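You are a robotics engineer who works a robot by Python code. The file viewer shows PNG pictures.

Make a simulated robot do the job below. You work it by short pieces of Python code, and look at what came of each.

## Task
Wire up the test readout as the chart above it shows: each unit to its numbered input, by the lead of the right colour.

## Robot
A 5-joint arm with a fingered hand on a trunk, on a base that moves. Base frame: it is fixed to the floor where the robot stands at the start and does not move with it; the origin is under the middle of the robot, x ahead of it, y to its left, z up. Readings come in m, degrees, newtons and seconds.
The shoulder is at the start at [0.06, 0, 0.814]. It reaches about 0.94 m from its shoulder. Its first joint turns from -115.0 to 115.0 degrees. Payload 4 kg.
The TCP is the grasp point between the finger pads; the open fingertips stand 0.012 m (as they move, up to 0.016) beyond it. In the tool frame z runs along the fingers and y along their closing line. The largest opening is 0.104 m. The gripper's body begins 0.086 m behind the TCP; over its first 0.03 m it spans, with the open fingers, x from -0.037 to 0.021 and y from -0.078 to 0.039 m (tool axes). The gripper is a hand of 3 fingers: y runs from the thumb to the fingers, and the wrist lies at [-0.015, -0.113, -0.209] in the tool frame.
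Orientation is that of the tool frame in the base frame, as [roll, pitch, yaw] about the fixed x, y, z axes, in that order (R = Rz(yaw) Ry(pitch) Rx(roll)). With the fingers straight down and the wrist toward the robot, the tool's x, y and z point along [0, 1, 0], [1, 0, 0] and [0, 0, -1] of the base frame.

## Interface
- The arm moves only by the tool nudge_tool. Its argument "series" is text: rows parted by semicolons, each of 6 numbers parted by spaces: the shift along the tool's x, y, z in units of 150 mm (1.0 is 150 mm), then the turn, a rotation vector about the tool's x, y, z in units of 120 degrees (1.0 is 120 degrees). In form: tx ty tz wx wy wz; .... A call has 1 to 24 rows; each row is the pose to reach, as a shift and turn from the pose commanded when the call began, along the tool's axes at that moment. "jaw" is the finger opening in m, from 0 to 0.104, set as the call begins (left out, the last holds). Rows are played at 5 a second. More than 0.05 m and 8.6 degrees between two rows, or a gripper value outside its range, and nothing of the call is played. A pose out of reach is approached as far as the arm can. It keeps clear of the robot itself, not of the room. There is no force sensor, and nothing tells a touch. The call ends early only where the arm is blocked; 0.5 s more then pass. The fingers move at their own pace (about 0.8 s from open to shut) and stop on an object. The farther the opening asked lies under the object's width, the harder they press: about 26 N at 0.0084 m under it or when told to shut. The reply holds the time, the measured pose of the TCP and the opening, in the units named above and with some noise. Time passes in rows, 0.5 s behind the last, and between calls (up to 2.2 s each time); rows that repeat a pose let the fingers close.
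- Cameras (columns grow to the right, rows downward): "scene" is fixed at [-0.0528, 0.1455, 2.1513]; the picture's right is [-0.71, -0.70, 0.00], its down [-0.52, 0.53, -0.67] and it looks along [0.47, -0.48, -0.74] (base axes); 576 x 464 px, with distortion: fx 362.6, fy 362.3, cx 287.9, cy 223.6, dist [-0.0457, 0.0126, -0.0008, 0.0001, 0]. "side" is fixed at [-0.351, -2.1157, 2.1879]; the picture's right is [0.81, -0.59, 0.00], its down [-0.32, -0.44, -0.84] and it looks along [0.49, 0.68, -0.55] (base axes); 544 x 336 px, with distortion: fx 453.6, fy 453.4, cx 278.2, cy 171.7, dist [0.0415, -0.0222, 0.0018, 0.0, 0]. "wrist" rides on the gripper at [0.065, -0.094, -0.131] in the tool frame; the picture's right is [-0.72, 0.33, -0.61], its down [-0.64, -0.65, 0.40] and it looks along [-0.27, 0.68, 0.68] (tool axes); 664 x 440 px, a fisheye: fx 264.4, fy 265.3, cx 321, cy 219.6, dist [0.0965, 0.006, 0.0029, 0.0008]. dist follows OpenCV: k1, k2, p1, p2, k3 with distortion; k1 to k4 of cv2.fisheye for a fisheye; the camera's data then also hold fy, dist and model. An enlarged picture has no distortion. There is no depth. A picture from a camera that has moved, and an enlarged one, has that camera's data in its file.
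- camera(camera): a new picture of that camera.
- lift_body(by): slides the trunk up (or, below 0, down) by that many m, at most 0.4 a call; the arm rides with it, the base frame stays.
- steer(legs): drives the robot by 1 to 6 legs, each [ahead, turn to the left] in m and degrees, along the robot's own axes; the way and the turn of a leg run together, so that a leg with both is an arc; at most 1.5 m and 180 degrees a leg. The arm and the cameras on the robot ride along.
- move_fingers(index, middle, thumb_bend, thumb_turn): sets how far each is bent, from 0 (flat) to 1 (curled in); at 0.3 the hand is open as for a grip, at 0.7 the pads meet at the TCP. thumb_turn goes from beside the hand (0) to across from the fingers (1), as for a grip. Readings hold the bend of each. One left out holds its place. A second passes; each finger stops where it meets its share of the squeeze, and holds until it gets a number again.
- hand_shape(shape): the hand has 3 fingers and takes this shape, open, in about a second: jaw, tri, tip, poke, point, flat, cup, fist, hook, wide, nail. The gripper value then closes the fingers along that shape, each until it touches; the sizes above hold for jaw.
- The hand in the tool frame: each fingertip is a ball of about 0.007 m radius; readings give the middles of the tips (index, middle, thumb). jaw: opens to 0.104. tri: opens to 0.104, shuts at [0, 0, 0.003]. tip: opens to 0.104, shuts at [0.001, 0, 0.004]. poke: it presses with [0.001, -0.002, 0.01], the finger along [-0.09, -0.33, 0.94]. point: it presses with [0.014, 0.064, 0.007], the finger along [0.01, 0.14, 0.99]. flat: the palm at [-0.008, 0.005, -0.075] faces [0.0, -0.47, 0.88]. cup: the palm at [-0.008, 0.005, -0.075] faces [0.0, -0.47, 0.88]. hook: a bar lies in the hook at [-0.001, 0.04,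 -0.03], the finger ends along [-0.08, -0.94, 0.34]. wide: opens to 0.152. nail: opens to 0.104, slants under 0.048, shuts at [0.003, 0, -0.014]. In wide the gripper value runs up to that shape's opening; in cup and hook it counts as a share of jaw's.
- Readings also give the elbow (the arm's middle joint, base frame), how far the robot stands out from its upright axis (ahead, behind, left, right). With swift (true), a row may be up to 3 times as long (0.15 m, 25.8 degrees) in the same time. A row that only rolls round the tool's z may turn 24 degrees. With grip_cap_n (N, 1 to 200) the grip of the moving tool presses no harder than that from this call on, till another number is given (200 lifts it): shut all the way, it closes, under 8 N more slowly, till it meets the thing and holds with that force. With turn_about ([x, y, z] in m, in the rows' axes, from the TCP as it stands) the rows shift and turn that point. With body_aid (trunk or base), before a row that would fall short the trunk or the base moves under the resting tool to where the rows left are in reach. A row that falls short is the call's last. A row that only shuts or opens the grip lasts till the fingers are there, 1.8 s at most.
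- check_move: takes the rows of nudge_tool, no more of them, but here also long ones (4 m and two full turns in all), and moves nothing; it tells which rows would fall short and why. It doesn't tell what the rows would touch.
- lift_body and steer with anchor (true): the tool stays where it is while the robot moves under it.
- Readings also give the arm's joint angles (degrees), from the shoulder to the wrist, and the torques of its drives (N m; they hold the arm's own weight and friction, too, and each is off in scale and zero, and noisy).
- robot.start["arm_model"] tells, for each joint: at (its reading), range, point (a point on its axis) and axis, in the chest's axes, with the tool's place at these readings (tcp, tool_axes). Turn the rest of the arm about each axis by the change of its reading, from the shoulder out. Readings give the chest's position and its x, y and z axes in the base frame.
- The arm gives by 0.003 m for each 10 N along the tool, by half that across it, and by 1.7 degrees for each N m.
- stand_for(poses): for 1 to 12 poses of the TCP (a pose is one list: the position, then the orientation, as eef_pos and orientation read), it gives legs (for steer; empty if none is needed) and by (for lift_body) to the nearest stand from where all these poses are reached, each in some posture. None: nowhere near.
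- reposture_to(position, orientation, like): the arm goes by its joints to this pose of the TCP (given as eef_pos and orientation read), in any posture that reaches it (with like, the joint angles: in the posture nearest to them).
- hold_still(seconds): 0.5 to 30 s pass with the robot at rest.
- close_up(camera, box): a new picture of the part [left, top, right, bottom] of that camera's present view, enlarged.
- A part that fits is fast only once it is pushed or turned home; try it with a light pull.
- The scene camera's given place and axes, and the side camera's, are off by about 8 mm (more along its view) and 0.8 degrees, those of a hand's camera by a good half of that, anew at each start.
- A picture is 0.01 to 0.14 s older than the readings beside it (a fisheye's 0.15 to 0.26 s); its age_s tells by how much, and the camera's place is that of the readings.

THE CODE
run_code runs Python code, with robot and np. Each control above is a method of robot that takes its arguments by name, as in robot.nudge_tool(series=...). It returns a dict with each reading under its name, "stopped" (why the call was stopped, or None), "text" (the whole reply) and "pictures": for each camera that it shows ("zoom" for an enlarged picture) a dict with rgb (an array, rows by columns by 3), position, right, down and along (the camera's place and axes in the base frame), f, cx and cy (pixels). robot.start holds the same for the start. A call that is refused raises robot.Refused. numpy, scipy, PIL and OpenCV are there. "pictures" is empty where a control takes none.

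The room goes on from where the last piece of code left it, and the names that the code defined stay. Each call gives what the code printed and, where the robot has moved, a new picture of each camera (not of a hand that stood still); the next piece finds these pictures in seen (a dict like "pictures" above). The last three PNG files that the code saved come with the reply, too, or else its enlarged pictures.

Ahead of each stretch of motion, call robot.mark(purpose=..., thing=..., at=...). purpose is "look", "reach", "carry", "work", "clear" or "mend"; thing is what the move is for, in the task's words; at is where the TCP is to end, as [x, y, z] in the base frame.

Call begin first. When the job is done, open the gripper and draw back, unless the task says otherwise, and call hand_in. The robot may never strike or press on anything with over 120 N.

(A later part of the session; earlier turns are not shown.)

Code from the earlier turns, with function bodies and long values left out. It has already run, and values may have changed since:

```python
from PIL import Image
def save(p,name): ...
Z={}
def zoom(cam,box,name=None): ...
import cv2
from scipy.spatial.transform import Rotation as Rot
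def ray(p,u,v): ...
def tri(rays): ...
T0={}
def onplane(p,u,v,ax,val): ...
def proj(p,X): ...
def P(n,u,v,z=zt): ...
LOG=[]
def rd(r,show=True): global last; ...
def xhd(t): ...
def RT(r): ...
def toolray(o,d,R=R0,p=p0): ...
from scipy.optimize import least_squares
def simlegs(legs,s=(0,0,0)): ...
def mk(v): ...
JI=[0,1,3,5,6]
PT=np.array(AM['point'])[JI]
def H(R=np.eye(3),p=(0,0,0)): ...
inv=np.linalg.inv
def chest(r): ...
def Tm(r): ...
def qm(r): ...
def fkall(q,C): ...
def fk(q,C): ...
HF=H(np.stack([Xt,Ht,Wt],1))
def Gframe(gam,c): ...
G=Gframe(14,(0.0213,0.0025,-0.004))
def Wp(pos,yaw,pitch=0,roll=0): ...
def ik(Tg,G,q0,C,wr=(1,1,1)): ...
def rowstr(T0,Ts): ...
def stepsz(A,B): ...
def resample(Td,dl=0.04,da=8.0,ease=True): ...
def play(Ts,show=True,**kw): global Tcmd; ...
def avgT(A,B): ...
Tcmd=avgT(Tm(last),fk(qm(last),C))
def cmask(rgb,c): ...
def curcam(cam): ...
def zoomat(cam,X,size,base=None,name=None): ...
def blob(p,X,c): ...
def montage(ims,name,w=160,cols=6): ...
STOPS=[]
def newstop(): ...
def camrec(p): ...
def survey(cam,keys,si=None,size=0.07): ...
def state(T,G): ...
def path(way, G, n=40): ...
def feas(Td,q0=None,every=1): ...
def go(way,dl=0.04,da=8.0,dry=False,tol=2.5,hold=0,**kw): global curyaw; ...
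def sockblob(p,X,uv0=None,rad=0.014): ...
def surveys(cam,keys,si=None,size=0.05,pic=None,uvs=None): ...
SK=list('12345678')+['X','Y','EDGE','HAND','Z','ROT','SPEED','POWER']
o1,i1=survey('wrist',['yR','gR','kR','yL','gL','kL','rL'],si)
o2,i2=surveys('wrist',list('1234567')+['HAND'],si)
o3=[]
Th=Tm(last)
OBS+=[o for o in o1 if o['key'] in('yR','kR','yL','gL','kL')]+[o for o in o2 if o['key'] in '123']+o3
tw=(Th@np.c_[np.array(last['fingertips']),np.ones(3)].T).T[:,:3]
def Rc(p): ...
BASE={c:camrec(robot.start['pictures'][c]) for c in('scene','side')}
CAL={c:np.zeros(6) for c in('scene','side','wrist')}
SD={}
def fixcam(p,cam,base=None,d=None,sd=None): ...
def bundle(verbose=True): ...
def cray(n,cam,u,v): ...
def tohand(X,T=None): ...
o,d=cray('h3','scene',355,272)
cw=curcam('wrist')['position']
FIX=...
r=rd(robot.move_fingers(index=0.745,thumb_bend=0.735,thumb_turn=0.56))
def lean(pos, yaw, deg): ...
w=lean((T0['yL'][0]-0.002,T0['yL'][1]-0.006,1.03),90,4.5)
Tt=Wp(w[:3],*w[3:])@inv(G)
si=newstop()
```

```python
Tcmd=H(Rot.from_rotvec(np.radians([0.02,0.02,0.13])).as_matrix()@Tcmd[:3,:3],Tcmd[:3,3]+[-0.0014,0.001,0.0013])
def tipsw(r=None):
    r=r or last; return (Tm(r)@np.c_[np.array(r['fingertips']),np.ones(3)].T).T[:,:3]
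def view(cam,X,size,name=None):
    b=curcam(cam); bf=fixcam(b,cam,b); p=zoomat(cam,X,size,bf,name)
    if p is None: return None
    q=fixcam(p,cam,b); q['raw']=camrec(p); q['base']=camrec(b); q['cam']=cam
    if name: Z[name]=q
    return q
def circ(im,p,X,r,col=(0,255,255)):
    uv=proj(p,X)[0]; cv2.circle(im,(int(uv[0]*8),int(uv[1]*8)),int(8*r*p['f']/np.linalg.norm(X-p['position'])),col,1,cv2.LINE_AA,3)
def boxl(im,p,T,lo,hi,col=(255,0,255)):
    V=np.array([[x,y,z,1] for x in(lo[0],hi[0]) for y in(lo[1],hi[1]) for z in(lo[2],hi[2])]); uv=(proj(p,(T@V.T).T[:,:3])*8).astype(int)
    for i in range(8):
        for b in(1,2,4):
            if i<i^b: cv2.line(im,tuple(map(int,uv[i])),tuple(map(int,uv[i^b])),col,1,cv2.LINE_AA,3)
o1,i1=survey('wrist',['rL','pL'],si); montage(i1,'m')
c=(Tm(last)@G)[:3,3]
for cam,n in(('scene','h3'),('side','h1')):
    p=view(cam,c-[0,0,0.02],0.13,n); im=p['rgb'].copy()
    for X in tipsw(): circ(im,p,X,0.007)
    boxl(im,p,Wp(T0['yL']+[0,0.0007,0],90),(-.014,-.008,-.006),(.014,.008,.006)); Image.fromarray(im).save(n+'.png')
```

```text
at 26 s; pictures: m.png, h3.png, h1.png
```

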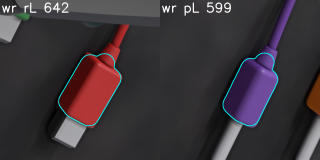

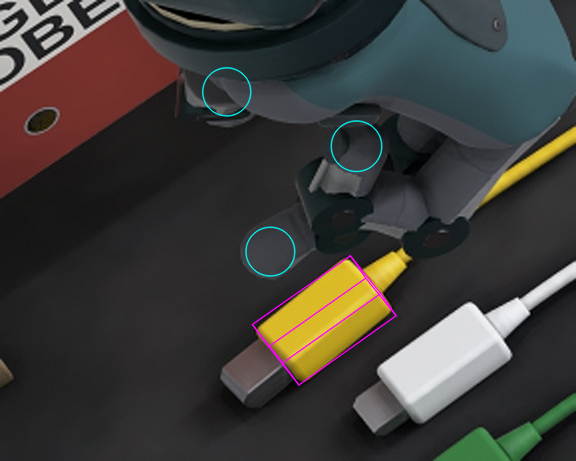

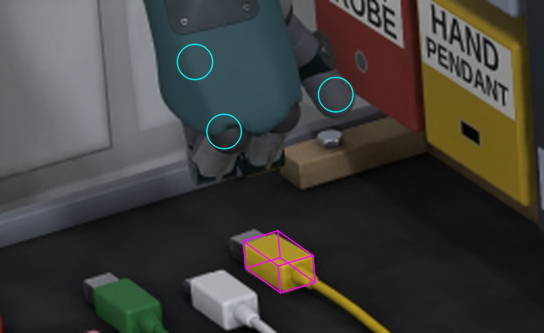

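```python
tw=tipsw()
FIX+=[dict(cam='scene',stop=None,p=Z['h3']['raw'],uv=np.array((269.,250)),X=tw[0],sig=0.0008),dict(cam='side',stop=None,p=Z['h1']['raw'],uv=np.array((333.,96)),X=tw[2],sig=0.001)]
OBS+=o1; bundle(False); print(CAL['wrist'],T0['yL'],T0['4'])
r=rd(robot.move_fingers(index=0.755,thumb_bend=0.752,thumb_turn=0.58),False)
x,y,z=T0['yL']; zm=z-0.006
go([lean((x-0.0022,y-0.017,zm+0.03),90,3.3),lean((x-0.0022,y-0.017,zm+0.016),90,3.2)],dl=0.02)
print(xhd(last['fingertips']),last['bend'],tipsw()[:,2]-zm)
def look2(c=None,size=0.11,plug=None,dims=(.014,.008,.006),cams=(('scene','h3'),('side','h1'),('wrist','h2')),tips=True):
    c=(Tm(last)@G)[:3,3] if c is None else c
    for cam,n in cams:
        p=view(cam,c,size*(0.8 if cam=='wrist' else 1),n); im=p['rgb'].copy()
        if tips:
            for X in tipsw()[[0,2]]: circ(im,p,X,0.007)
        if plug is not None: boxl(im,p,plug,-np.array(dims),dims)
        Image.fromarray(im).save(n+'.png')
look2()
```

```text
code25:39: RuntimeWarning: invalid value encountered in sqrt
  sd=np.sqrt(np.diag(inv(s.jac.T@s.jac))); e=np.linalg.norm(parts(x),axis=1)*1000
[ 0.0023 -0.0027 -0.006  -0.0058 -0.0037  0.0041] [0.8344 0.1099 0.9668] [ 0.8918 -0.1131  1.0305]
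t 28.2 meas-cmd mm [ 2.1  0.1 -0.4] deg [-0.08  0.06 -0.16] q [-59.2  62.8  54.8  59.2 135.5] tau [ -0.34 -23.16  -6.71  -0.19   0.  ] chest z 1.2139
[[ 0.0044 -0.0009 -0.0057]
 [-0.0101  0.0296 -0.0512]
 [ 0.0479  0.0064 -0.0073]] [0.75, 1.0, 0.8, 0.68] [0.0167 0.0605 0.0197]
at 28 s; pictures: scene, wrist, side, h3.png, h1.png, h2.png
```

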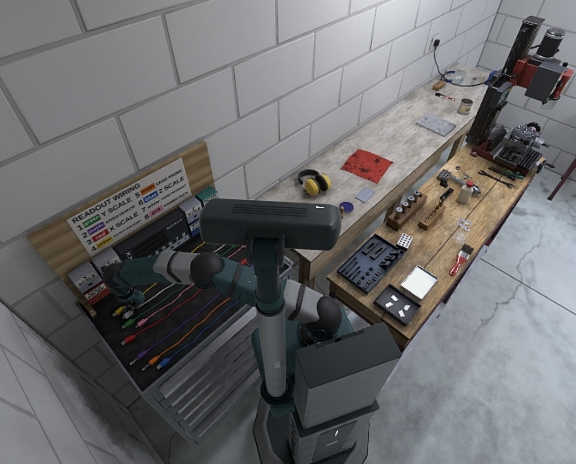

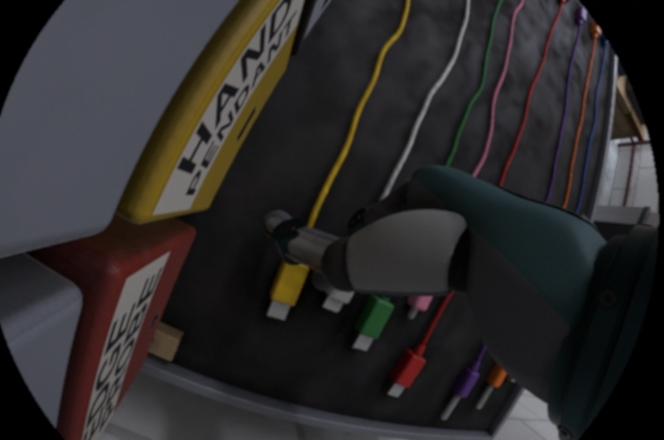

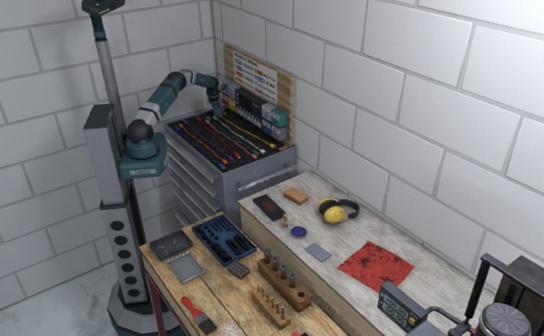

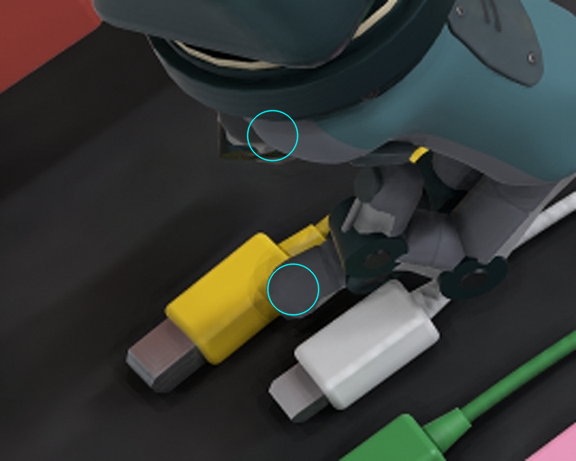

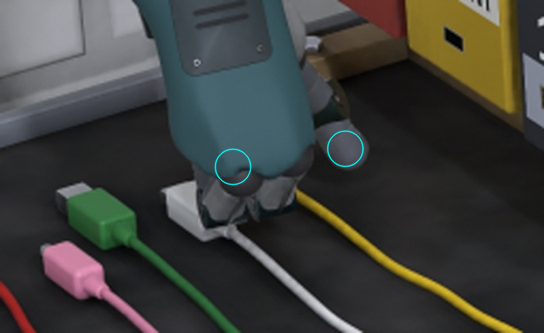

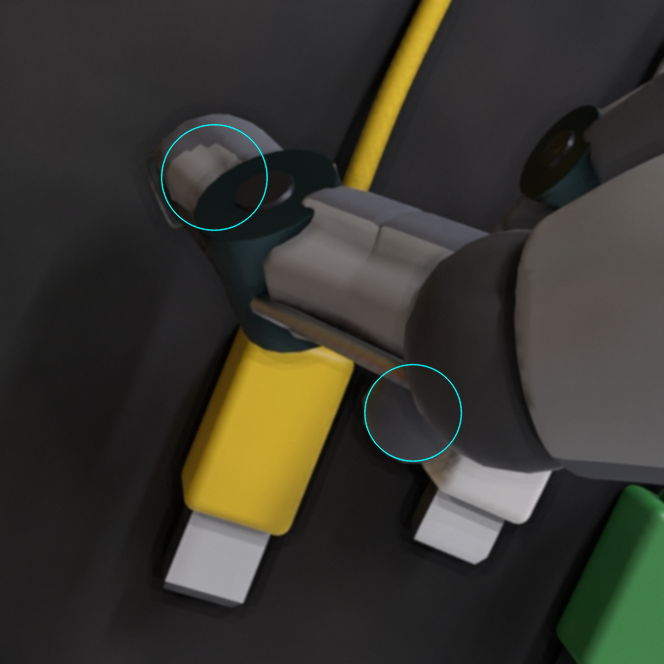

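```python
print(tipsw()-[x,y,zm], fk(qm(last),chest(last))[:3,3]-Tcmd[:3,3])
go([lean((x-0.0035,y-0.017,zm+0.0078),90,3.2),lean((x-0.0035,y-0.0045,zm+0.0075),90,3.2)],dl=0.004)
print(tipsw()-[x,y,zm],last['bend'])
look2()
```

```text
[[-0.0158 -0.0096  0.0167]
 [-0.0394 -0.0368  0.0605]
 [ 0.0245 -0.0273  0.0197]] [ 0.0029 -0.0026 -0.0004]
t 29.9 meas-cmd mm [ 1.7  0.4 -0.2] deg [-0.03  0.   -0.16] q [-60.2  64.8  52.3  59.8 136.5] tau [ -0.62 -22.84  -6.72  -0.19   0.04] chest z 1.2139
[[-0.0175  0.0032  0.0085]
 [-0.0411 -0.0241  0.0522]
 [ 0.0228 -0.0145  0.0115]] [0.75, 1.0, 0.8, 0.68]
at 30 s; pictures: scene, wrist, side, h3.png, h1.png, h2.png
```

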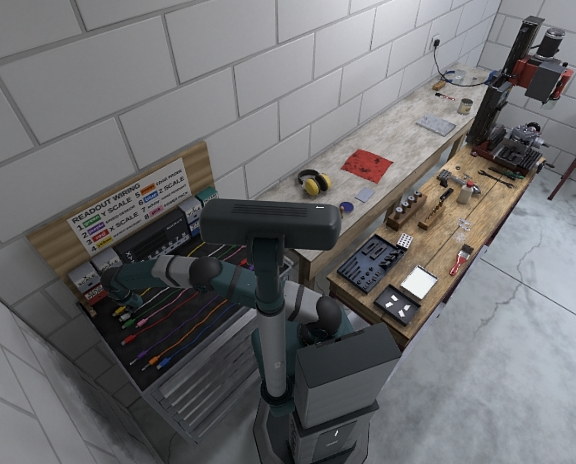

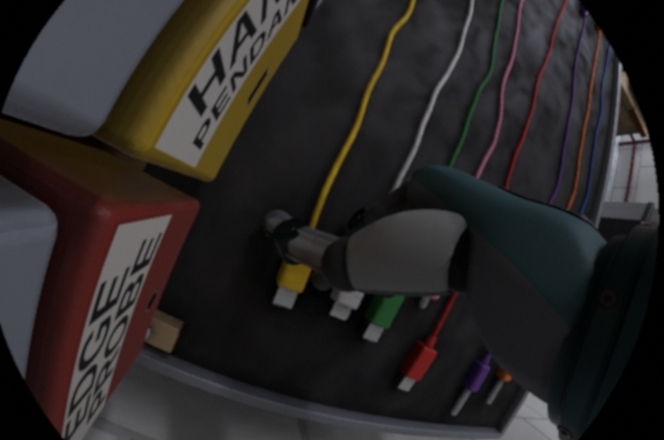

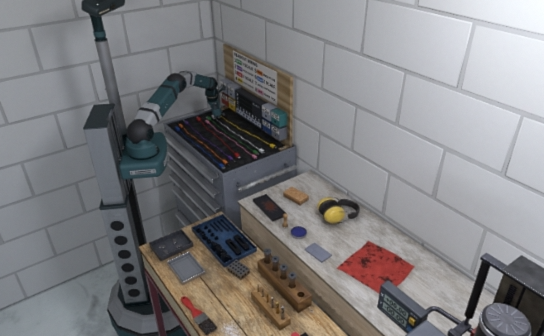

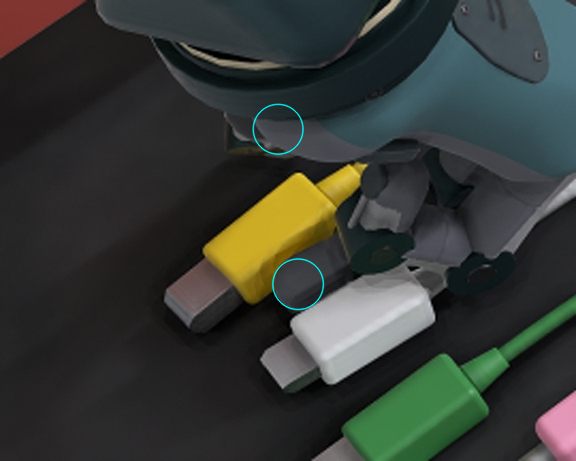

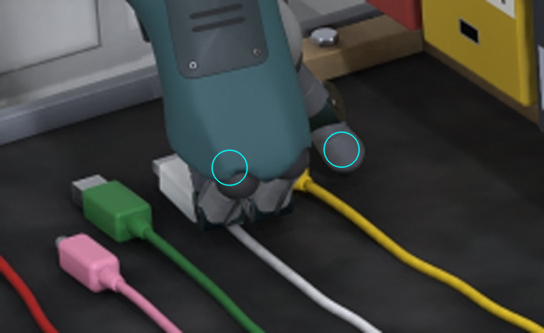

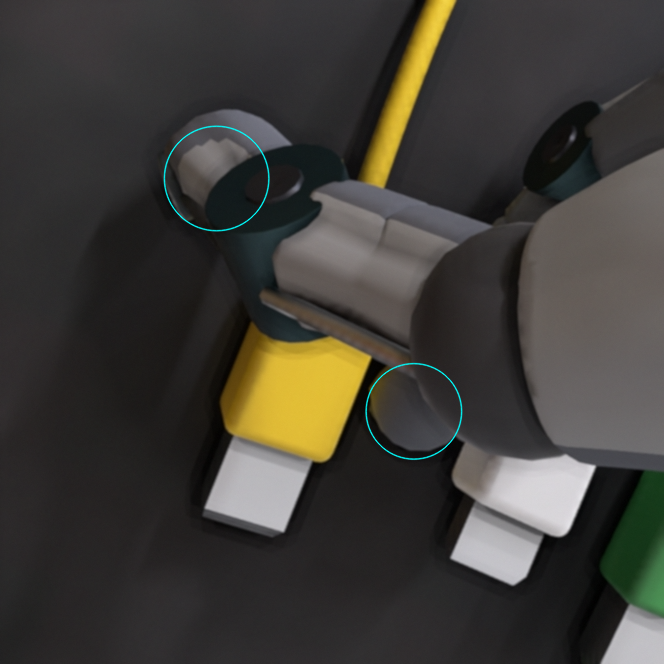

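```python
go([lean((x-0.003,y-0.0055,zm+0.0066),90,3.2)],dl=0.004)
r=rd(robot.move_fingers(thumb_bend=0.732,thumb_turn=0.80)); print(xhd(r['fingertips']))
r=rd(robot.hold_still(seconds=0.6),False); print(xhd(r['fingertips']),r['bend'])
print(tipsw()-[x,y,zm])
look2()
```

```text
t 30.5 meas-cmd mm [ 1.3 -0.3  0.1] deg [ 0.07 -0.02 -0.15] q [-60.2  64.9  52.2  59.7 136.4] tau [  0.09 -21.52  -6.55  -0.05   0.05] chest z 1.214
t 31.8 pos [0.8129, 0.1113, 0.9626] ori [-140.6, -2.2, -14.2] gap 0.0101 bend [0.76, 1.0, 0.76, 0.83] 
 tips [[0.0061, -0.0048, -0.0055], [-0.0101, -0.0069, -0.0579], [0.0308, -0.0067, -0.0021]] 
 q [-60.1, 64.9, 0.0, 52.3, 0.0, 59.7, 136.4] tau [-0.55, -22.4, -0.25, -6.07, -0.01, -0.07, -0.02] stopped None
[[ 0.0061 -0.0005 -0.0073]
 [-0.0101  0.0293 -0.0504]
 [ 0.0308 -0.0041 -0.0057]]
[[ 0.0039 -0.0017 -0.004 ]
 [-0.0097  0.0291 -0.0494]
 [ 0.0329  0.0011 -0.0043]] [0.74, 1.0, 0.73, 0.82]
[[-0.0176  0.002   0.0065]
 [-0.0404 -0.0259  0.0499]
 [ 0.0098 -0.0078  0.0077]]
at 33 s; pictures: scene, wrist, side, h3.png, h1.png, h2.png
```

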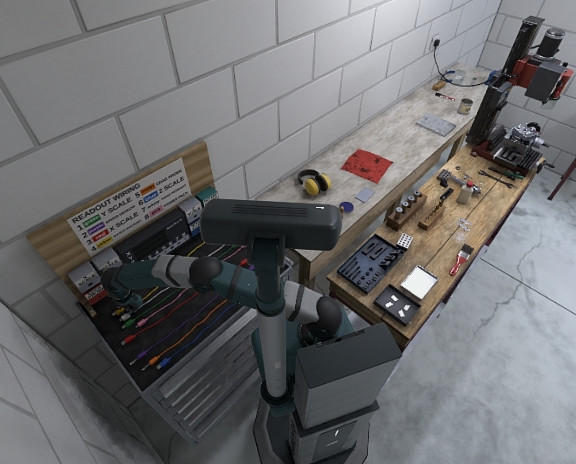

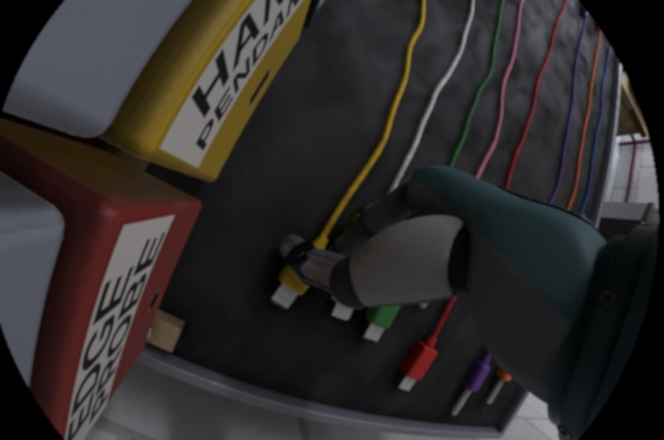

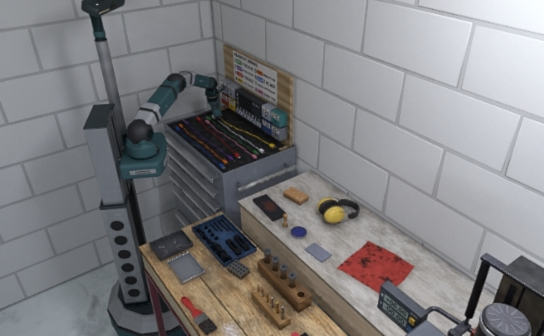

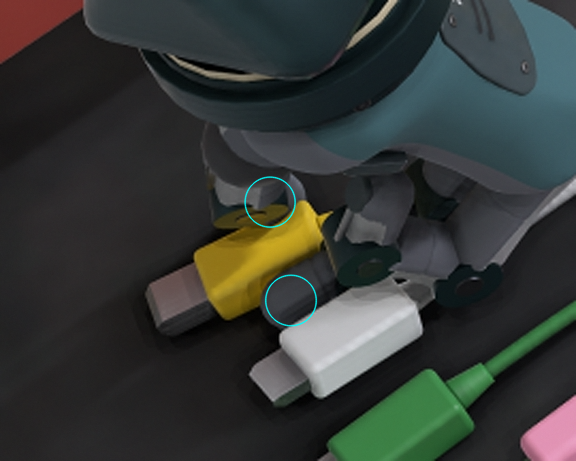

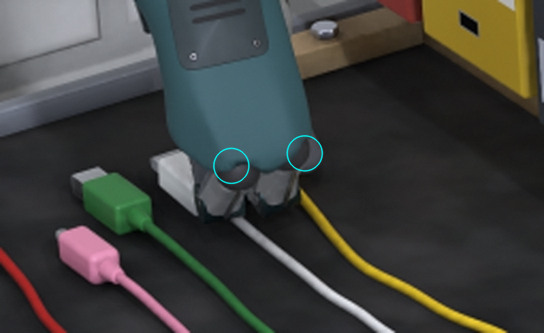

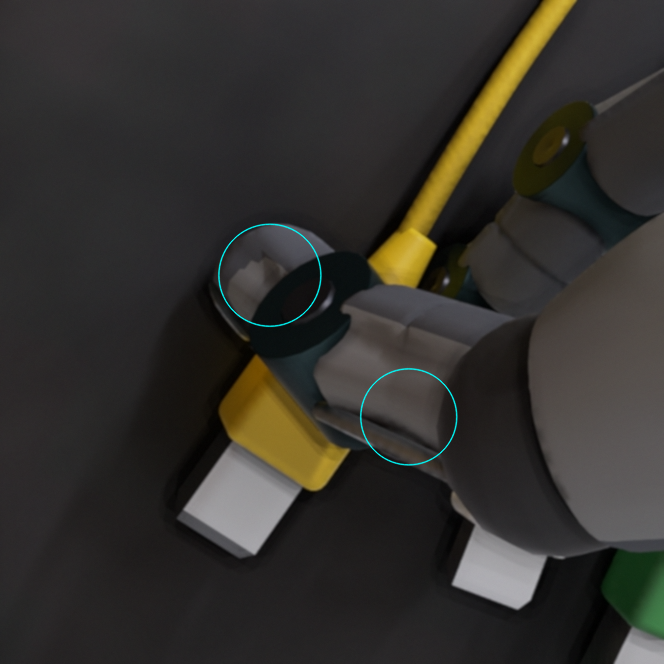

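```python
robot.mark(purpose='carry',thing='yellow lead, left plug to ROTARY ENCODER',at=[0.87,-0.37,1.11])
go([lean((x-0.004,y-0.006,zm+0.03),90,3.2),(x-0.03,y-0.015,zm+0.06,92)],dl=0.012)
print(xhd(last['fingertips']),last['bend'])
look2(size=0.1)
```

```text
t 34.6 meas-cmd mm [0.6 0.1 1.4] deg [ 0.03 -0.31 -0.3 ] q [-60.7  56.3  59.3  64.1 135.1] tau [ -0.58 -21.73  -7.42   0.02   0.02] chest z 1.2139
[[ 0.0043 -0.0018 -0.005 ]
 [-0.0104  0.0296 -0.0502]
 [ 0.0351  0.0057 -0.0028]] [0.75, 1.0, 0.8, 0.82]
at 35 s; pictures: scene, wrist, side, h3.png, h1.png, h2.png
```

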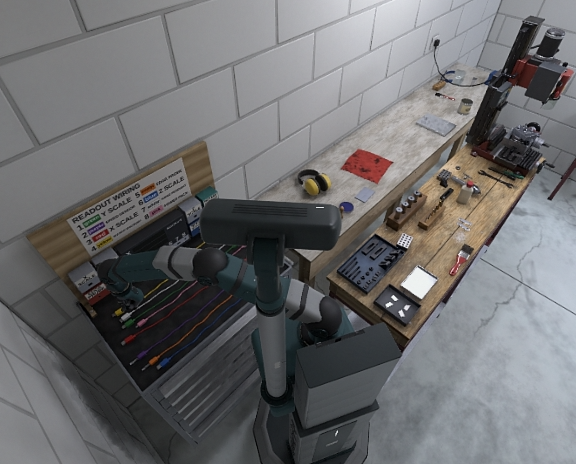

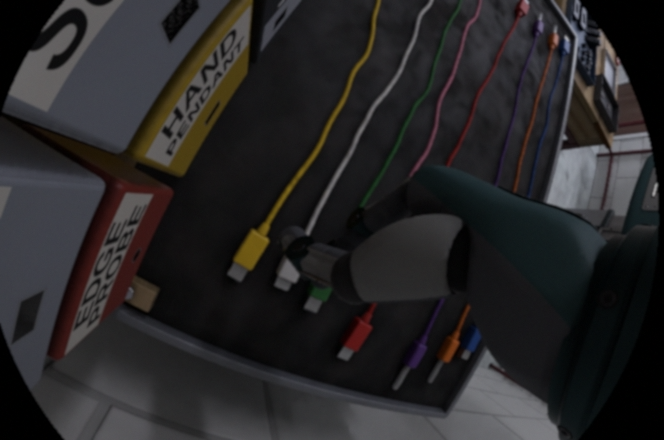

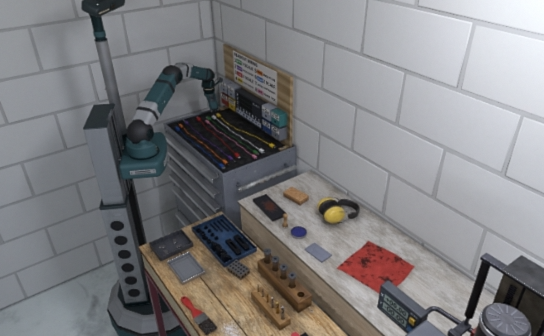

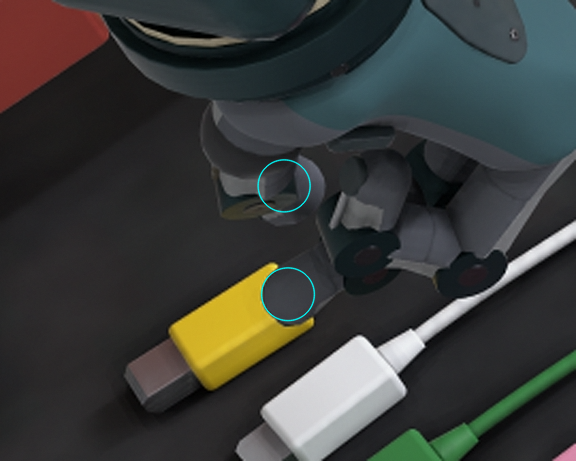

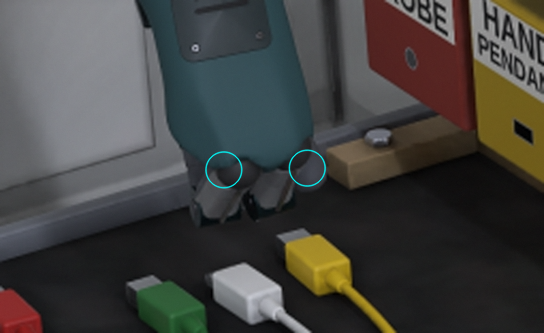

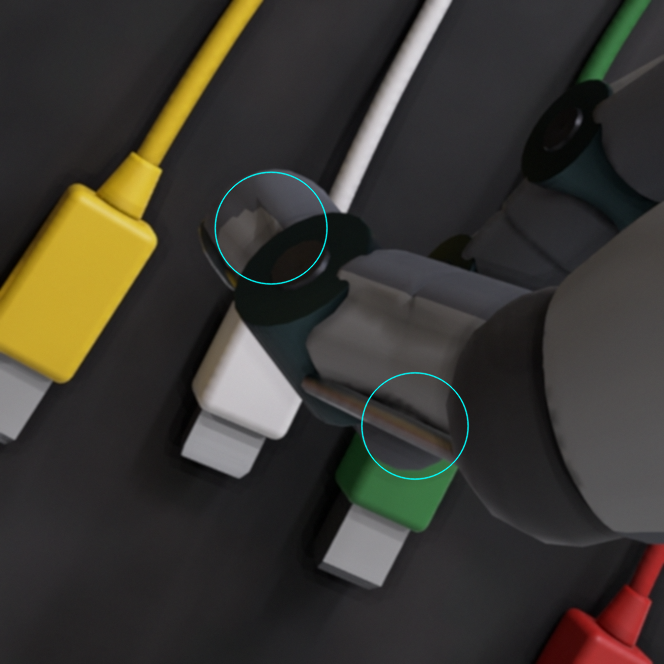

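```python
robot.mark(purpose='mend',thing='yellow lead, left plug: pinch slipped',at=[0.813,0.111,0.964])
def fr(r): print(r['time_s'],r['bend'],r['finger_gap'],np.round(xhd(r['fingertips'])*1000,1).tolist(),r['stopped'])
r=rd(robot.move_fingers(thumb_bend=0.732,thumb_turn=0.80),False); fr(r)
r=rd(robot.hold_still(seconds=1.0),False); fr(r)
for l in LOG[-9:]: print(l['time_s'],np.array(l['joint torques'])[JI],l['finger_gap'],l['bend'])
```

```text
35.5 [0.75, 1.0, 0.73, 0.87] 0.0043 [[4.3, -1.8, -5.0], [-10.4, 29.6, -50.2], [24.6, -3.2, -2.5]] None
36.5 [0.75, 1.0, 0.73, 0.86] 0.0043 [[4.3, -1.8, -5.0], [-10.4, 29.6, -50.2], [24.6, -3.2, -2.5]] None
26.9 [ -0.2  -22.93  -7.27  -0.11   0.02] 0.0293 [0.75, 1.0, 0.8, 0.68]
28.2 [ -0.34 -23.16  -6.71  -0.19   0.  ] 0.0289 [0.75, 1.0, 0.8, 0.68]
29.9 [ -0.62 -22.84  -6.72  -0.19   0.04] 0.0289 [0.75, 1.0, 0.8, 0.68]
30.5 [  0.09 -21.52  -6.55  -0.05   0.05] 0.0288 [0.75, 1.0, 0.8, 0.68]
31.8 [ -0.55 -22.4   -6.07  -0.07  -0.02] 0.0101 [0.76, 1.0, 0.76, 0.83]
32.4 [ -0.47 -21.7   -5.78  -0.06   0.1 ] 0.0131 [0.74, 1.0, 0.73, 0.82]
34.6 [ -0.58 -21.73  -7.42   0.02   0.02] 0.0148 [0.75, 1.0, 0.8, 0.82]
35.5 [ -0.3  -22.36  -7.27  -0.03   0.03] 0.0043 [0.75, 1.0, 0.73, 0.87]
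36.5 [ -0.32 -22.42  -7.23  -0.05   0.04] 0.0043 [0.75, 1.0, 0.73, 0.86]
at 37 s; pictures: scene, wrist, side
```

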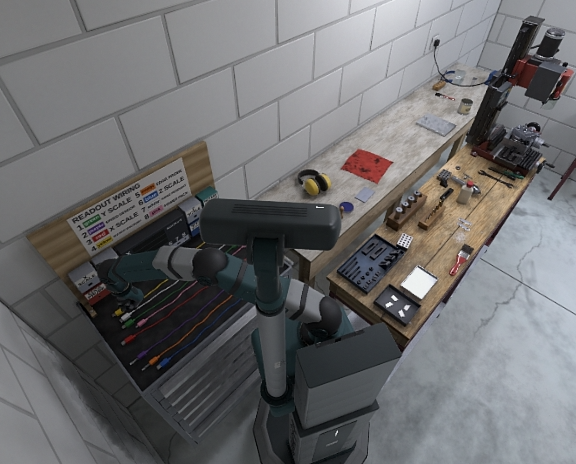

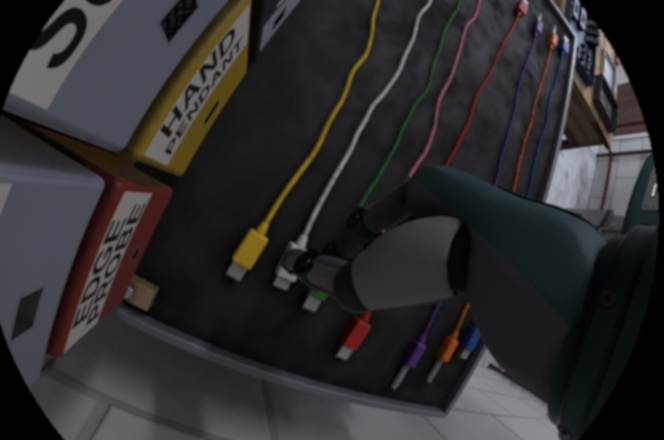

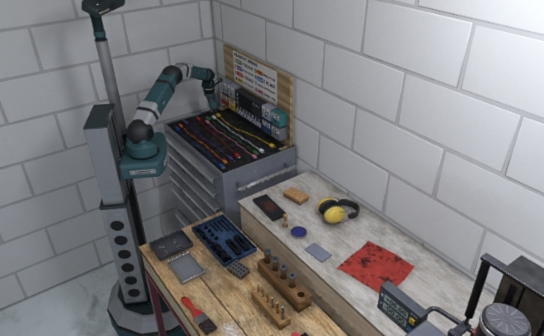

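```python
c=T0['yL']+[0,0.006,0]
view('wrist',c,0.06,'w1'); view('scene',c,0.06,'s1'); view('side',c,0.06,'d1')
```

```text
at 37 s; pictures: w1.png, s1.png, d1.png
```

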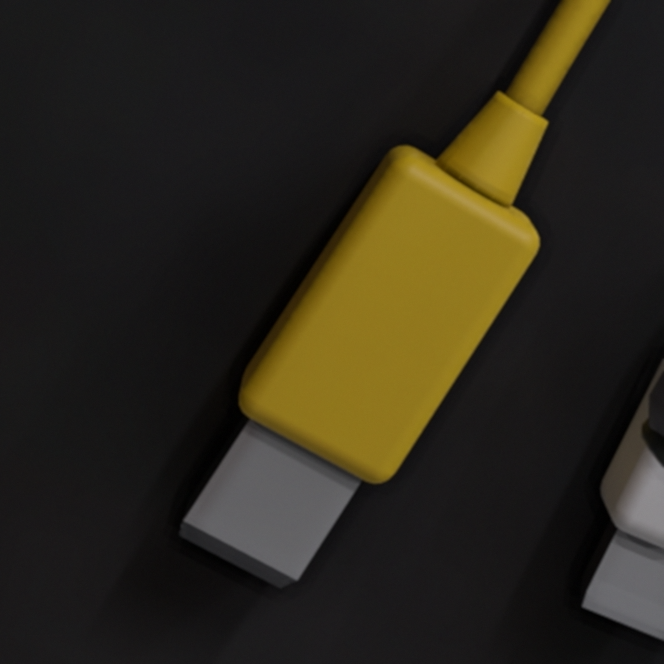

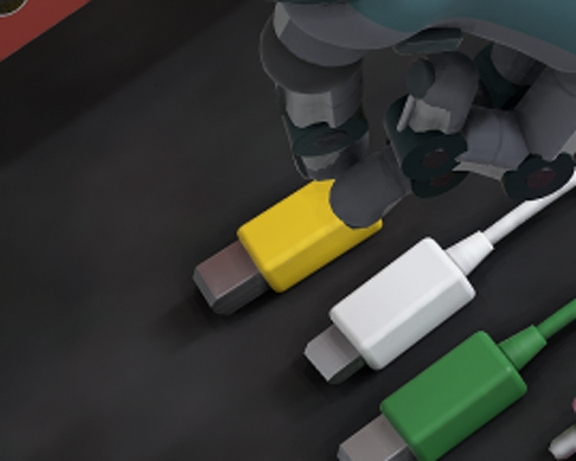

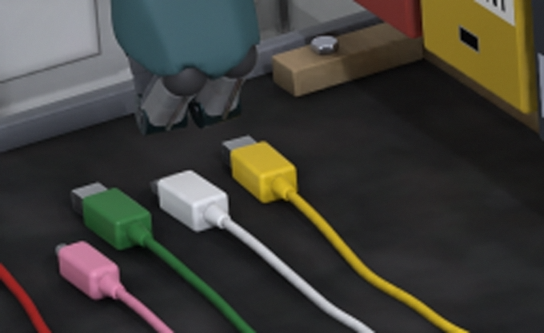

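```python
from scipy.spatial import ConvexHull
from scipy import ndimage as ndi
ii=np.arange(60)+.5; SPH=np.stack([np.cos(np.pi*(1+5**.5)*ii)*np.sqrt(1-(1-2*ii/60)**2),np.sin(np.pi*(1+5**.5)*ii)*np.sqrt(1-(1-2*ii/60)**2),1-2*ii/60],1)
SPH=np.r_[SPH,np.eye(3),-np.eye(3)]
SG=np.array([[x,y,z] for x in(-1,1) for y in(-1,1) for z in(-1,1)],float)
def xf(T,P): return np.atleast_2d(P)@T[:3,:3].T+T[:3,3]
def bodypts(m): return ((SG*(np.array(m['half'])-m['rho']))[:,None]+SPH[None]*m['rho']).reshape(-1,3)
def ring(x,r,n=24): t=np.arange(n)*2*np.pi/n; return np.stack([np.full(n,x),r*np.cos(t),r*np.sin(t)],1)
def rect(x,w,h): return np.array([[x,w,h],[x,-w,h],[x,-w,-h],[x,w,-h]])
def metalpts(m):
    a=m['half'][0]; L=m['ml']; cl,ci=m['cl'],m['ci']
    if 'mr' in m: return np.r_[ring(a,m['mr']),ring(a+L-cl,m['mr']),ring(a+L,m['mr']-ci)]
    return np.r_[rect(a,m['mw'],m['mh']),rect(a+L-cl,m['mw'],m['mh']),rect(a+L,m['mw']-ci,m['mh']-ci)]
def reliefpts(m): a=m['half'][0]; return np.r_[ring(-a,0.0042),ring(-a-0.009,0.0028),ring(-a-0.016,0.0028)]
def hullmask(p,P,dil=0):
    mm=np.zeros(p['rgb'].shape[:2],np.uint8); uv=proj(p,P); cv2.fillConvexPoly(mm,cv2.convexHull(np.clip(uv,-3000,3000).astype(np.int32)),1)
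    if dil>=1: mm=cv2.dilate(mm,cv2.getStructuringElement(cv2.MORPH_ELLIPSE,(2*int(dil)+1,)*2))
    return mm
def silh(p,T,P,step=4):
    uv=proj(p,xf(T,P)); v=ConvexHull(uv).vertices; I=[];J=[];F=[];N=[]; acc=0
    for i,j in zip(v,np.roll(v,-1)):
        e=uv[j]-uv[i]; L=np.linalg.norm(e)
        while acc<L: I.append(i);J.append(j);F.append(acc/L);N.append([e[1]/L,-e[0]/L]); acc+=step
        acc-=L
    return np.array(I),np.array(J),np.array(F)[:,None],np.array(N)
def chroma(p,c):
    f=cv2.GaussianBlur(p['rgb'].astype(np.float32),(0,0),0.8)
    if c=='w': return f.min(2)
    R,Gc,B=f[...,0],f[...,1],f[...,2]
    return {'y':(R+Gc)/2-B,'g':Gc-(R+B)/2,'k':R-Gc,'r':R-(Gc+B)/2,'p':(R+B)/2-Gc,'o':R-B,'b':B-R}[c]
def inimg(mm,uv):
    h,w=mm.shape; ok=(uv[:,0]>1)&(uv[:,0]<w-2)&(uv[:,1]>1)&(uv[:,1]<h-2); out=np.ones(len(uv),bool)
    out[ok]=mm[uv[ok,1].round().astype(int),uv[ok,0].round().astype(int)]>0; return out
def search(S,uv,N,rng,signed=True,thr=0):
    t=np.arange(-rng-2,rng+2.01,0.5); Q=uv[:,None]+N[:,None]*t[None,:,None]
    v=ndi.map_coordinates(S,[Q[...,1],Q[...,0]],order=1,mode='nearest'); g=v[:,:-4]-v[:,4:]; t=t[2:-2]
    if not signed: g=np.abs(g)
    k=(g*np.exp(-.5*(t/rng)**2)).argmax(1); gm=g[np.arange(len(k)),k]
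    return uv+N*t[k][:,None],gm
def fitplug(views,T,m,c,dof=(0,1,5),prior=None,rngs=(4,2.5,1.5,1,0.7),free=(),metal=False,occ=None,show=None):
    m=dict(m); T=T.copy(); Tp=T.copy(); dof=list(dof)
    for p in views: p['S']=np.sqrt(np.maximum(chroma(p,c),0)+8); p['L']=np.log(cv2.GaussianBlur(p['rgb'].astype(np.float32).mean(2),(0,0),0.8)+12)
    def mod(x):
        d=np.zeros(6); d[dof]=x[:len(dof)]; mm=dict(m); mm['half']=list(m['half'])
        for k,v in zip(free,x[len(dof):]):
            if isinstance(k,int): mm['half'][k]+=v
            else: mm[k]+=v
        return T@H(Rot.from_rotvec(d[3:]).as_matrix(),d[:3]),mm
    for rg in rngs:
        items=[]
        for vi,p in enumerate(views):
            ppm=p['f']/((T[:3,3]-p['position'])@p['along'])/1000
            oc=occ(p) if occ else np.zeros(p['rgb'].shape[:2],np.uint8)
            for part in (['b','m'] if metal else ['b']):
                fn=bodypts if part=='b' else metalpts; P=fn(m); I,J,F,N=silh(p,T,P,max(2,0.6*ppm)); uv=proj(p,xf(T,P[I]*(1-F)+P[J]*F))
                ex=oc|(hullmask(p,xf(T,reliefpts(m)),0.8*ppm)|hullmask(p,xf(T,metalpts(m)),0.3*ppm) if part=='b' else hullmask(p,xf(T,bodypts(m)),0.6*ppm))
                ok=~inimg(ex,uv)
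                if ok.sum()<3: continue
                tg,gm=search(p['S'] if part=='b' else p['L'],uv[ok],N[ok],max(rg*ppm,2),part=='b')
                g2=gm>max(0.3*np.percentile(gm,80),0.25 if part=='b' else 0.05); idx=np.where(ok)[0][g2]
                items.append((p,fn,I[idx],J[idx],F[idx],N[idx],tg[g2],ppm,p.get('wt',1)))
        def res(x):
            T2,m2=mod(x); r=[]
            for p,fn,I,J,F,N,tg,ppm,wt in items:
                P=fn(m2); r.append(wt*((proj(p,xf(T2,P[I]*(1-F)+P[J]*F))-tg)*N).sum(1)/ppm)
            if prior is not None:
                D=inv(Tp)@T2; r.append(0.15*np.r_[D[:3,3]*1000,np.degrees(Rot.from_matrix(D[:3,:3]).as_rotvec())]/np.array(prior))
            return np.concatenate(r)
        s=least_squares(res,np.zeros(len(dof)+len(free)),loss='cauchy',f_scale=max(0.15,rg/4),x_scale=0.001,diff_step=None,max_nfev=30)
        T,m=mod(s.x)
    err=np.median(np.abs(s.fun))
    if show:
        ims=[]
        for p in views:
            im=p['rgb'].copy(); im=(255*(im/255.)**0.7).astype(np.uint8); drawplug(im,p,T,m)
            for it in items:
                if it[0] is p:
                    for u in it[6]: cv2.circle(im,(int(round(u[0])),int(round(u[1]))),1,(0,255,0),-1)
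            ims.append(crop(im,p,xf(T,[0.005,0,0])[0],0.034))
        montage(ims,show,w=380 if len(ims)<3 else 320,cols=3)
    return T,m,err
def crop(im,p,X,half):
    uv=proj(p,X)[0]; r=int(half*p['f']/((X-p['position'])@p['along'])); 
    return cv2.warpAffine(im,np.array([[1,0,r-round(uv[0])],[0,1,r-round(uv[1])]],float),(2*r,2*r))
def drawplug(im,p,T,m,col=(255,0,255)):
    for P in(bodypts(m),metalpts(m)):
        uv=proj(p,xf(T,P)); v=ConvexHull(uv).vertices; cv2.polylines(im,[(uv[v]*8).astype(np.int32)],True,col,1,cv2.LINE_AA,3)
def pe(T): return np.r_[np.round(T[:3,3],4),np.round(Rot.from_matrix(T[:3,:3]).as_euler('xyz',degrees=True)[::-1],1)]
MR=dict(half=[.0148,.0085,.0065],rho=.002,mw=.0058,mh=.0045,ml=.012,cl=.0015,ci=.001)
Ty,m2,e=fitplug([Z['w1'],Z['s1'],Z['d1']],Wp(T0['yL']+[0.003,0.003,0],82),MR,'y',dof=(0,1,2,5),free=(0,1,2),show='m')
print(pe(Ty),m2,e)
Ty,m3,e=fitplug([Z['w1'],Z['s1'],Z['d1']],Ty,m2,'y',dof=(0,1,2,5),free=(0,1,2,'mw','mh','ml','cl','ci'),metal=True,rngs=(1.5,1,0.7,0.5),show='m2')
print(pe(Ty),m3,e)
```

```text
[ 0.8311  0.1131  0.9674 85.8     0.      0.    ] {'half': [np.float64(0.013909066278915756), np.float64(0.007999425792832545), np.float64(0.0068132329273493525)], 'rho': 0.002, 'mw': 0.0058, 'mh': 0.0045, 'ml': 0.012, 'cl': 0.0015, 'ci': 0.001} 0.03802019618775583
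[ 0.8311  0.1131  0.9674 85.8     0.      0.    ] {'half': [np.float64(0.013907411655070227), np.float64(0.008003707052786496), np.float64(0.006768568797546805)], 'rho': 0.002, 'mw': np.float64(0.005968295016434252), 'mh': np.float64(0.004017559745365356), 'ml': np.float64(0.012966283356546563), 'cl': np.float64(0.0021640879465800802), 'ci': np.float64(0.0014375699880991865)} 0.018833319061061685
at 37 s; pictures: m.png, m2.png
```

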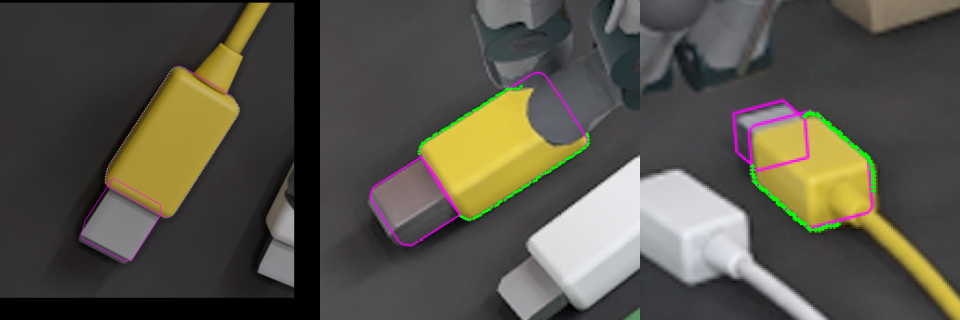

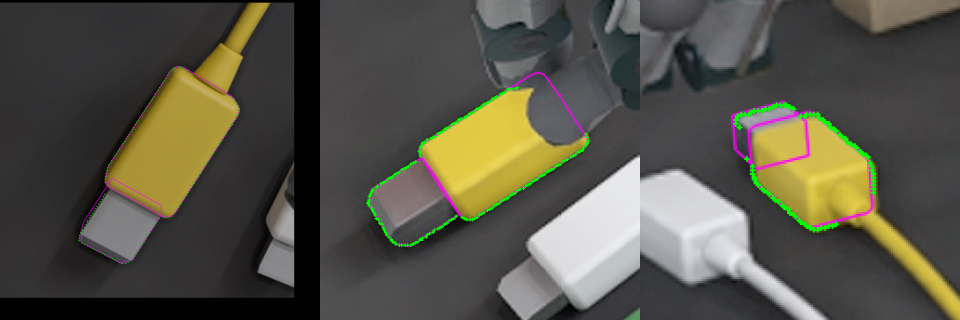

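```python
MR=dict(half=[.0139,.008,.0068],rho=.002,mw=.00595,mh=.004,ml=.013,cl=.0021,ci=.0014)
MW=dict(half=[.0139,.008,.0062],rho=.002,mw=.006,mh=.0025,ml=.010,cl=.002,ci=.001)
ZM=0.9606
c=np.array([0.797,0.103,0.967]); vs=[view('scene',c,0.05),view('side',c,0.05)]
Tw,m2,e=fitplug(vs,Wp(c,85),MW,'w',dof=(0,1,2,5),free=(0,1,2),rngs=(5,4,2.5,1.5,1,.7),show='m'); print(pe(Tw),m2,e)
Tw,m2,e=fitplug(vs,Tw,m2,'w',dof=(0,1,5),free=('mw','mh','ml'),metal=True,rngs=(2,1.5,1,.7),show='m'); print(pe(Tw),m2,e)
```

```text
[ 0.7971  0.1073  0.9664 92.      0.      0.    ] {'half': [np.float64(0.014127924903341365), np.float64(0.008075746277374476), np.float64(0.006537804893853679)], 'rho': 0.002, 'mw': 0.006, 'mh': 0.0025, 'ml': 0.01, 'cl': 0.002, 'ci': 0.001} 0.015479163288852755
[ 0.7971  0.1073  0.9664 92.      0.      0.    ] {'half': [np.float64(0.014127924903341365), np.float64(0.008075746277374476), np.float64(0.006537804893853679)], 'rho': 0.002, 'mw': np.float64(0.0063569273241106125), 'mh': np.float64(0.0019717449506798743), 'ml': np.float64(0.009114799750784565), 'cl': 0.002, 'ci': 0.001} 0.020376259625666568
at 37 s; pictures: m.png
```

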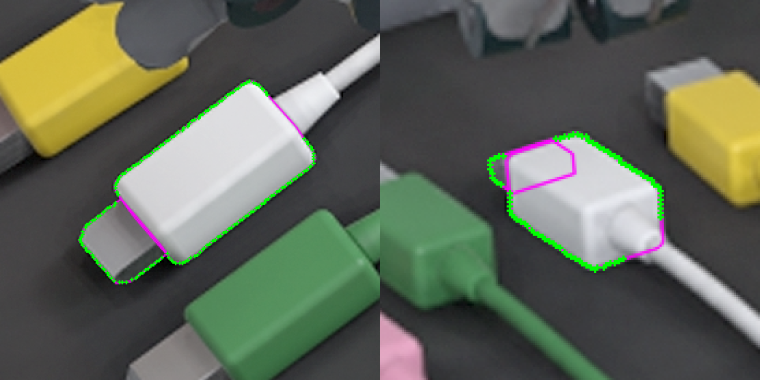

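```python
G=Gframe(8,(0.020,0.003,-0.004))
r=rd(robot.move_fingers(index=0.748,thumb_bend=0.728,thumb_turn=0.60),False); fr(r)
def ppos(T,back=0.004,left=0.0,z=0.01): 
    q=xf(T,[-back,left,0])[0]; return (q[0],q[1],ZM+z)
curyaw=86
go([lean(ppos(Ty,left=0.0012,z=0.035),85.8,2.5),lean(ppos(Ty,left=0.0012,z=0.02),85.8,2.5)],dl=0.015,hold=2); fr(last)
def rel(T): 
    v=xf(inv(T),tipsw()); v[:,2]=tipsw()[:,2]-ZM; return np.round(v*1000,1).tolist()
print('tips in plug frame',rel(Ty))
look2(cams=(('wrist','h2'),),plug=Ty,dims=MR['half'])
```

```text
37.8 [0.74, 1.0, 0.72, 0.72] 0.022 [[6.3, -0.6, -2.5], [-10.4, 29.6, -50.2], [42.0, -1.1, -7.0]] None
t 39.3 meas-cmd mm [ 1.   0.3 -0.6] deg [ 0.02 -0.04  0.03] q [-60.4  64.9  49.9  62.6 134.7] tau [ -0.21 -23.99  -6.93  -0.17   0.04] chest z 1.2139
39.3 [0.74, 1.0, 0.78, 0.7] 0.0271 [[6.3, -0.6, -2.5], [-10.4, 29.6, -50.2], [47.9, 0.2, -8.4]] None
tips in plug frame [[2.0, 13.2, 17.6], [-26.9, 35.6, 63.8], [-4.8, -27.7, 24.8]]
at 39 s; pictures: scene, wrist, side, h2.png
```

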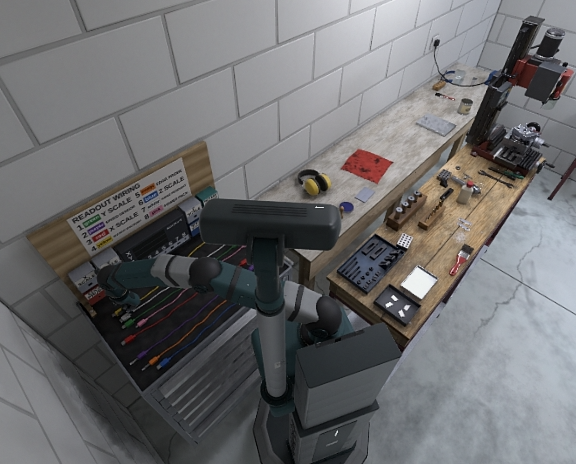

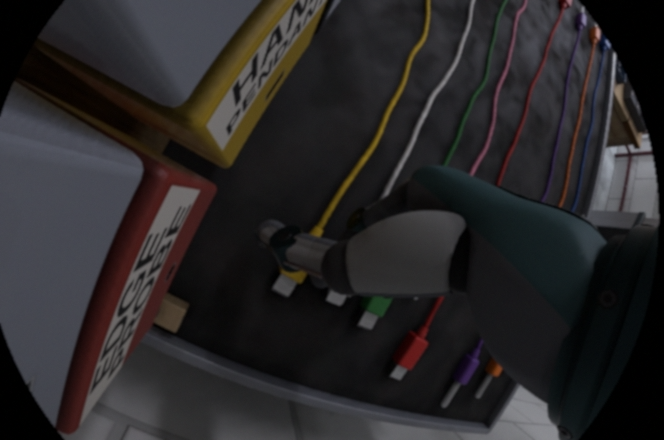

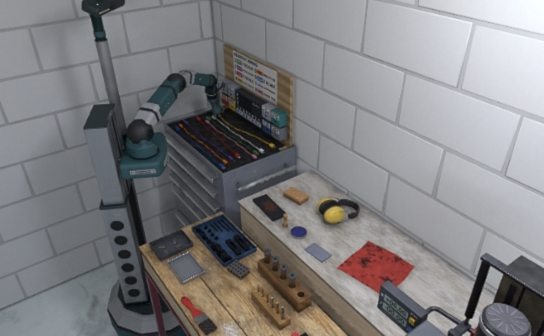

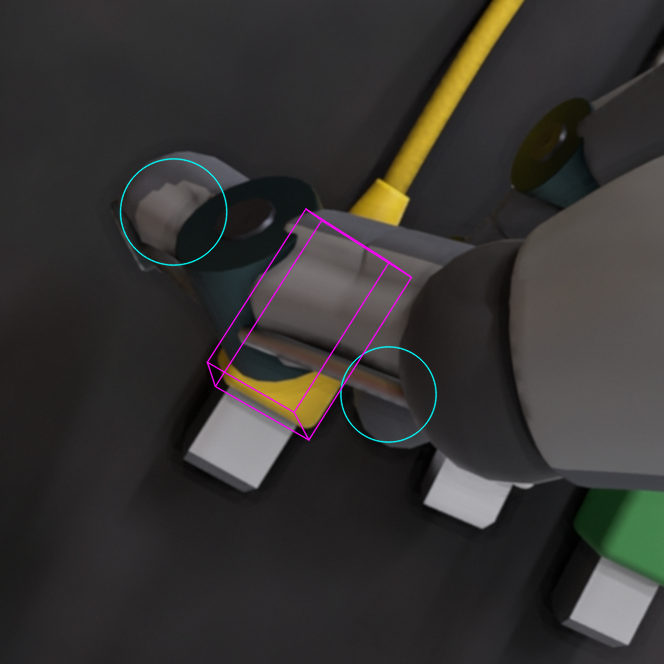

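```python
go([lean(ppos(Ty,left=0.0027,z=0.016),85.8,2.5),lean(ppos(Ty,left=0.0024,z=0.0103),85.8,2.5)],dl=0.004); print(rel(Ty))
r=rd(robot.move_fingers(thumb_bend=0.728,thumb_turn=0.82),False); fr(r); print(np.array(r['joint torques'])[JI])
r=rd(robot.hold_still(seconds=0.6),False); fr(r); print(np.array(r['joint torques'])[JI])
print(rel(Ty))
look2(size=0.09,plug=Ty,dims=MR['half'],cams=(('scene','h3'),('wrist','h2')))
```

```text
t 40.4 meas-cmd mm [2.3 0.7 0. ] deg [-0.08 -0.02  0.02] q [-60.5  65.5  50.3  61.6 134.8] tau [  0.22 -24.14  -7.02  -0.17  -0.03] chest z 1.2139
[[2.5, 13.1, 8.5], [-26.3, 35.5, 54.8], [-4.3, -27.7, 15.7]]
41.5 [0.73, 1.0, 0.67, 0.86] 0.0113 [[5.4, -0.1, -1.1], [-10.4, 29.6, -50.2], [28.9, -10.0, -7.9]] None
[ -0.57 -20.9   -6.23   0.36  -0.04]
42.1 [0.74, 1.0, 0.67, 0.85] 0.0114 [[4.3, -0.7, -1.5], [-10.4, 29.6, -50.2], [29.3, -6.9, -7.2]] None
[ -0.37 -21.34  -5.86   0.26   0.  ]
[[2.3, 15.8, 8.6], [-27.0, 36.3, 55.7], [4.9, -9.6, 15.3]]
at 42 s; pictures: scene, wrist, side, h3.png, h2.png
```

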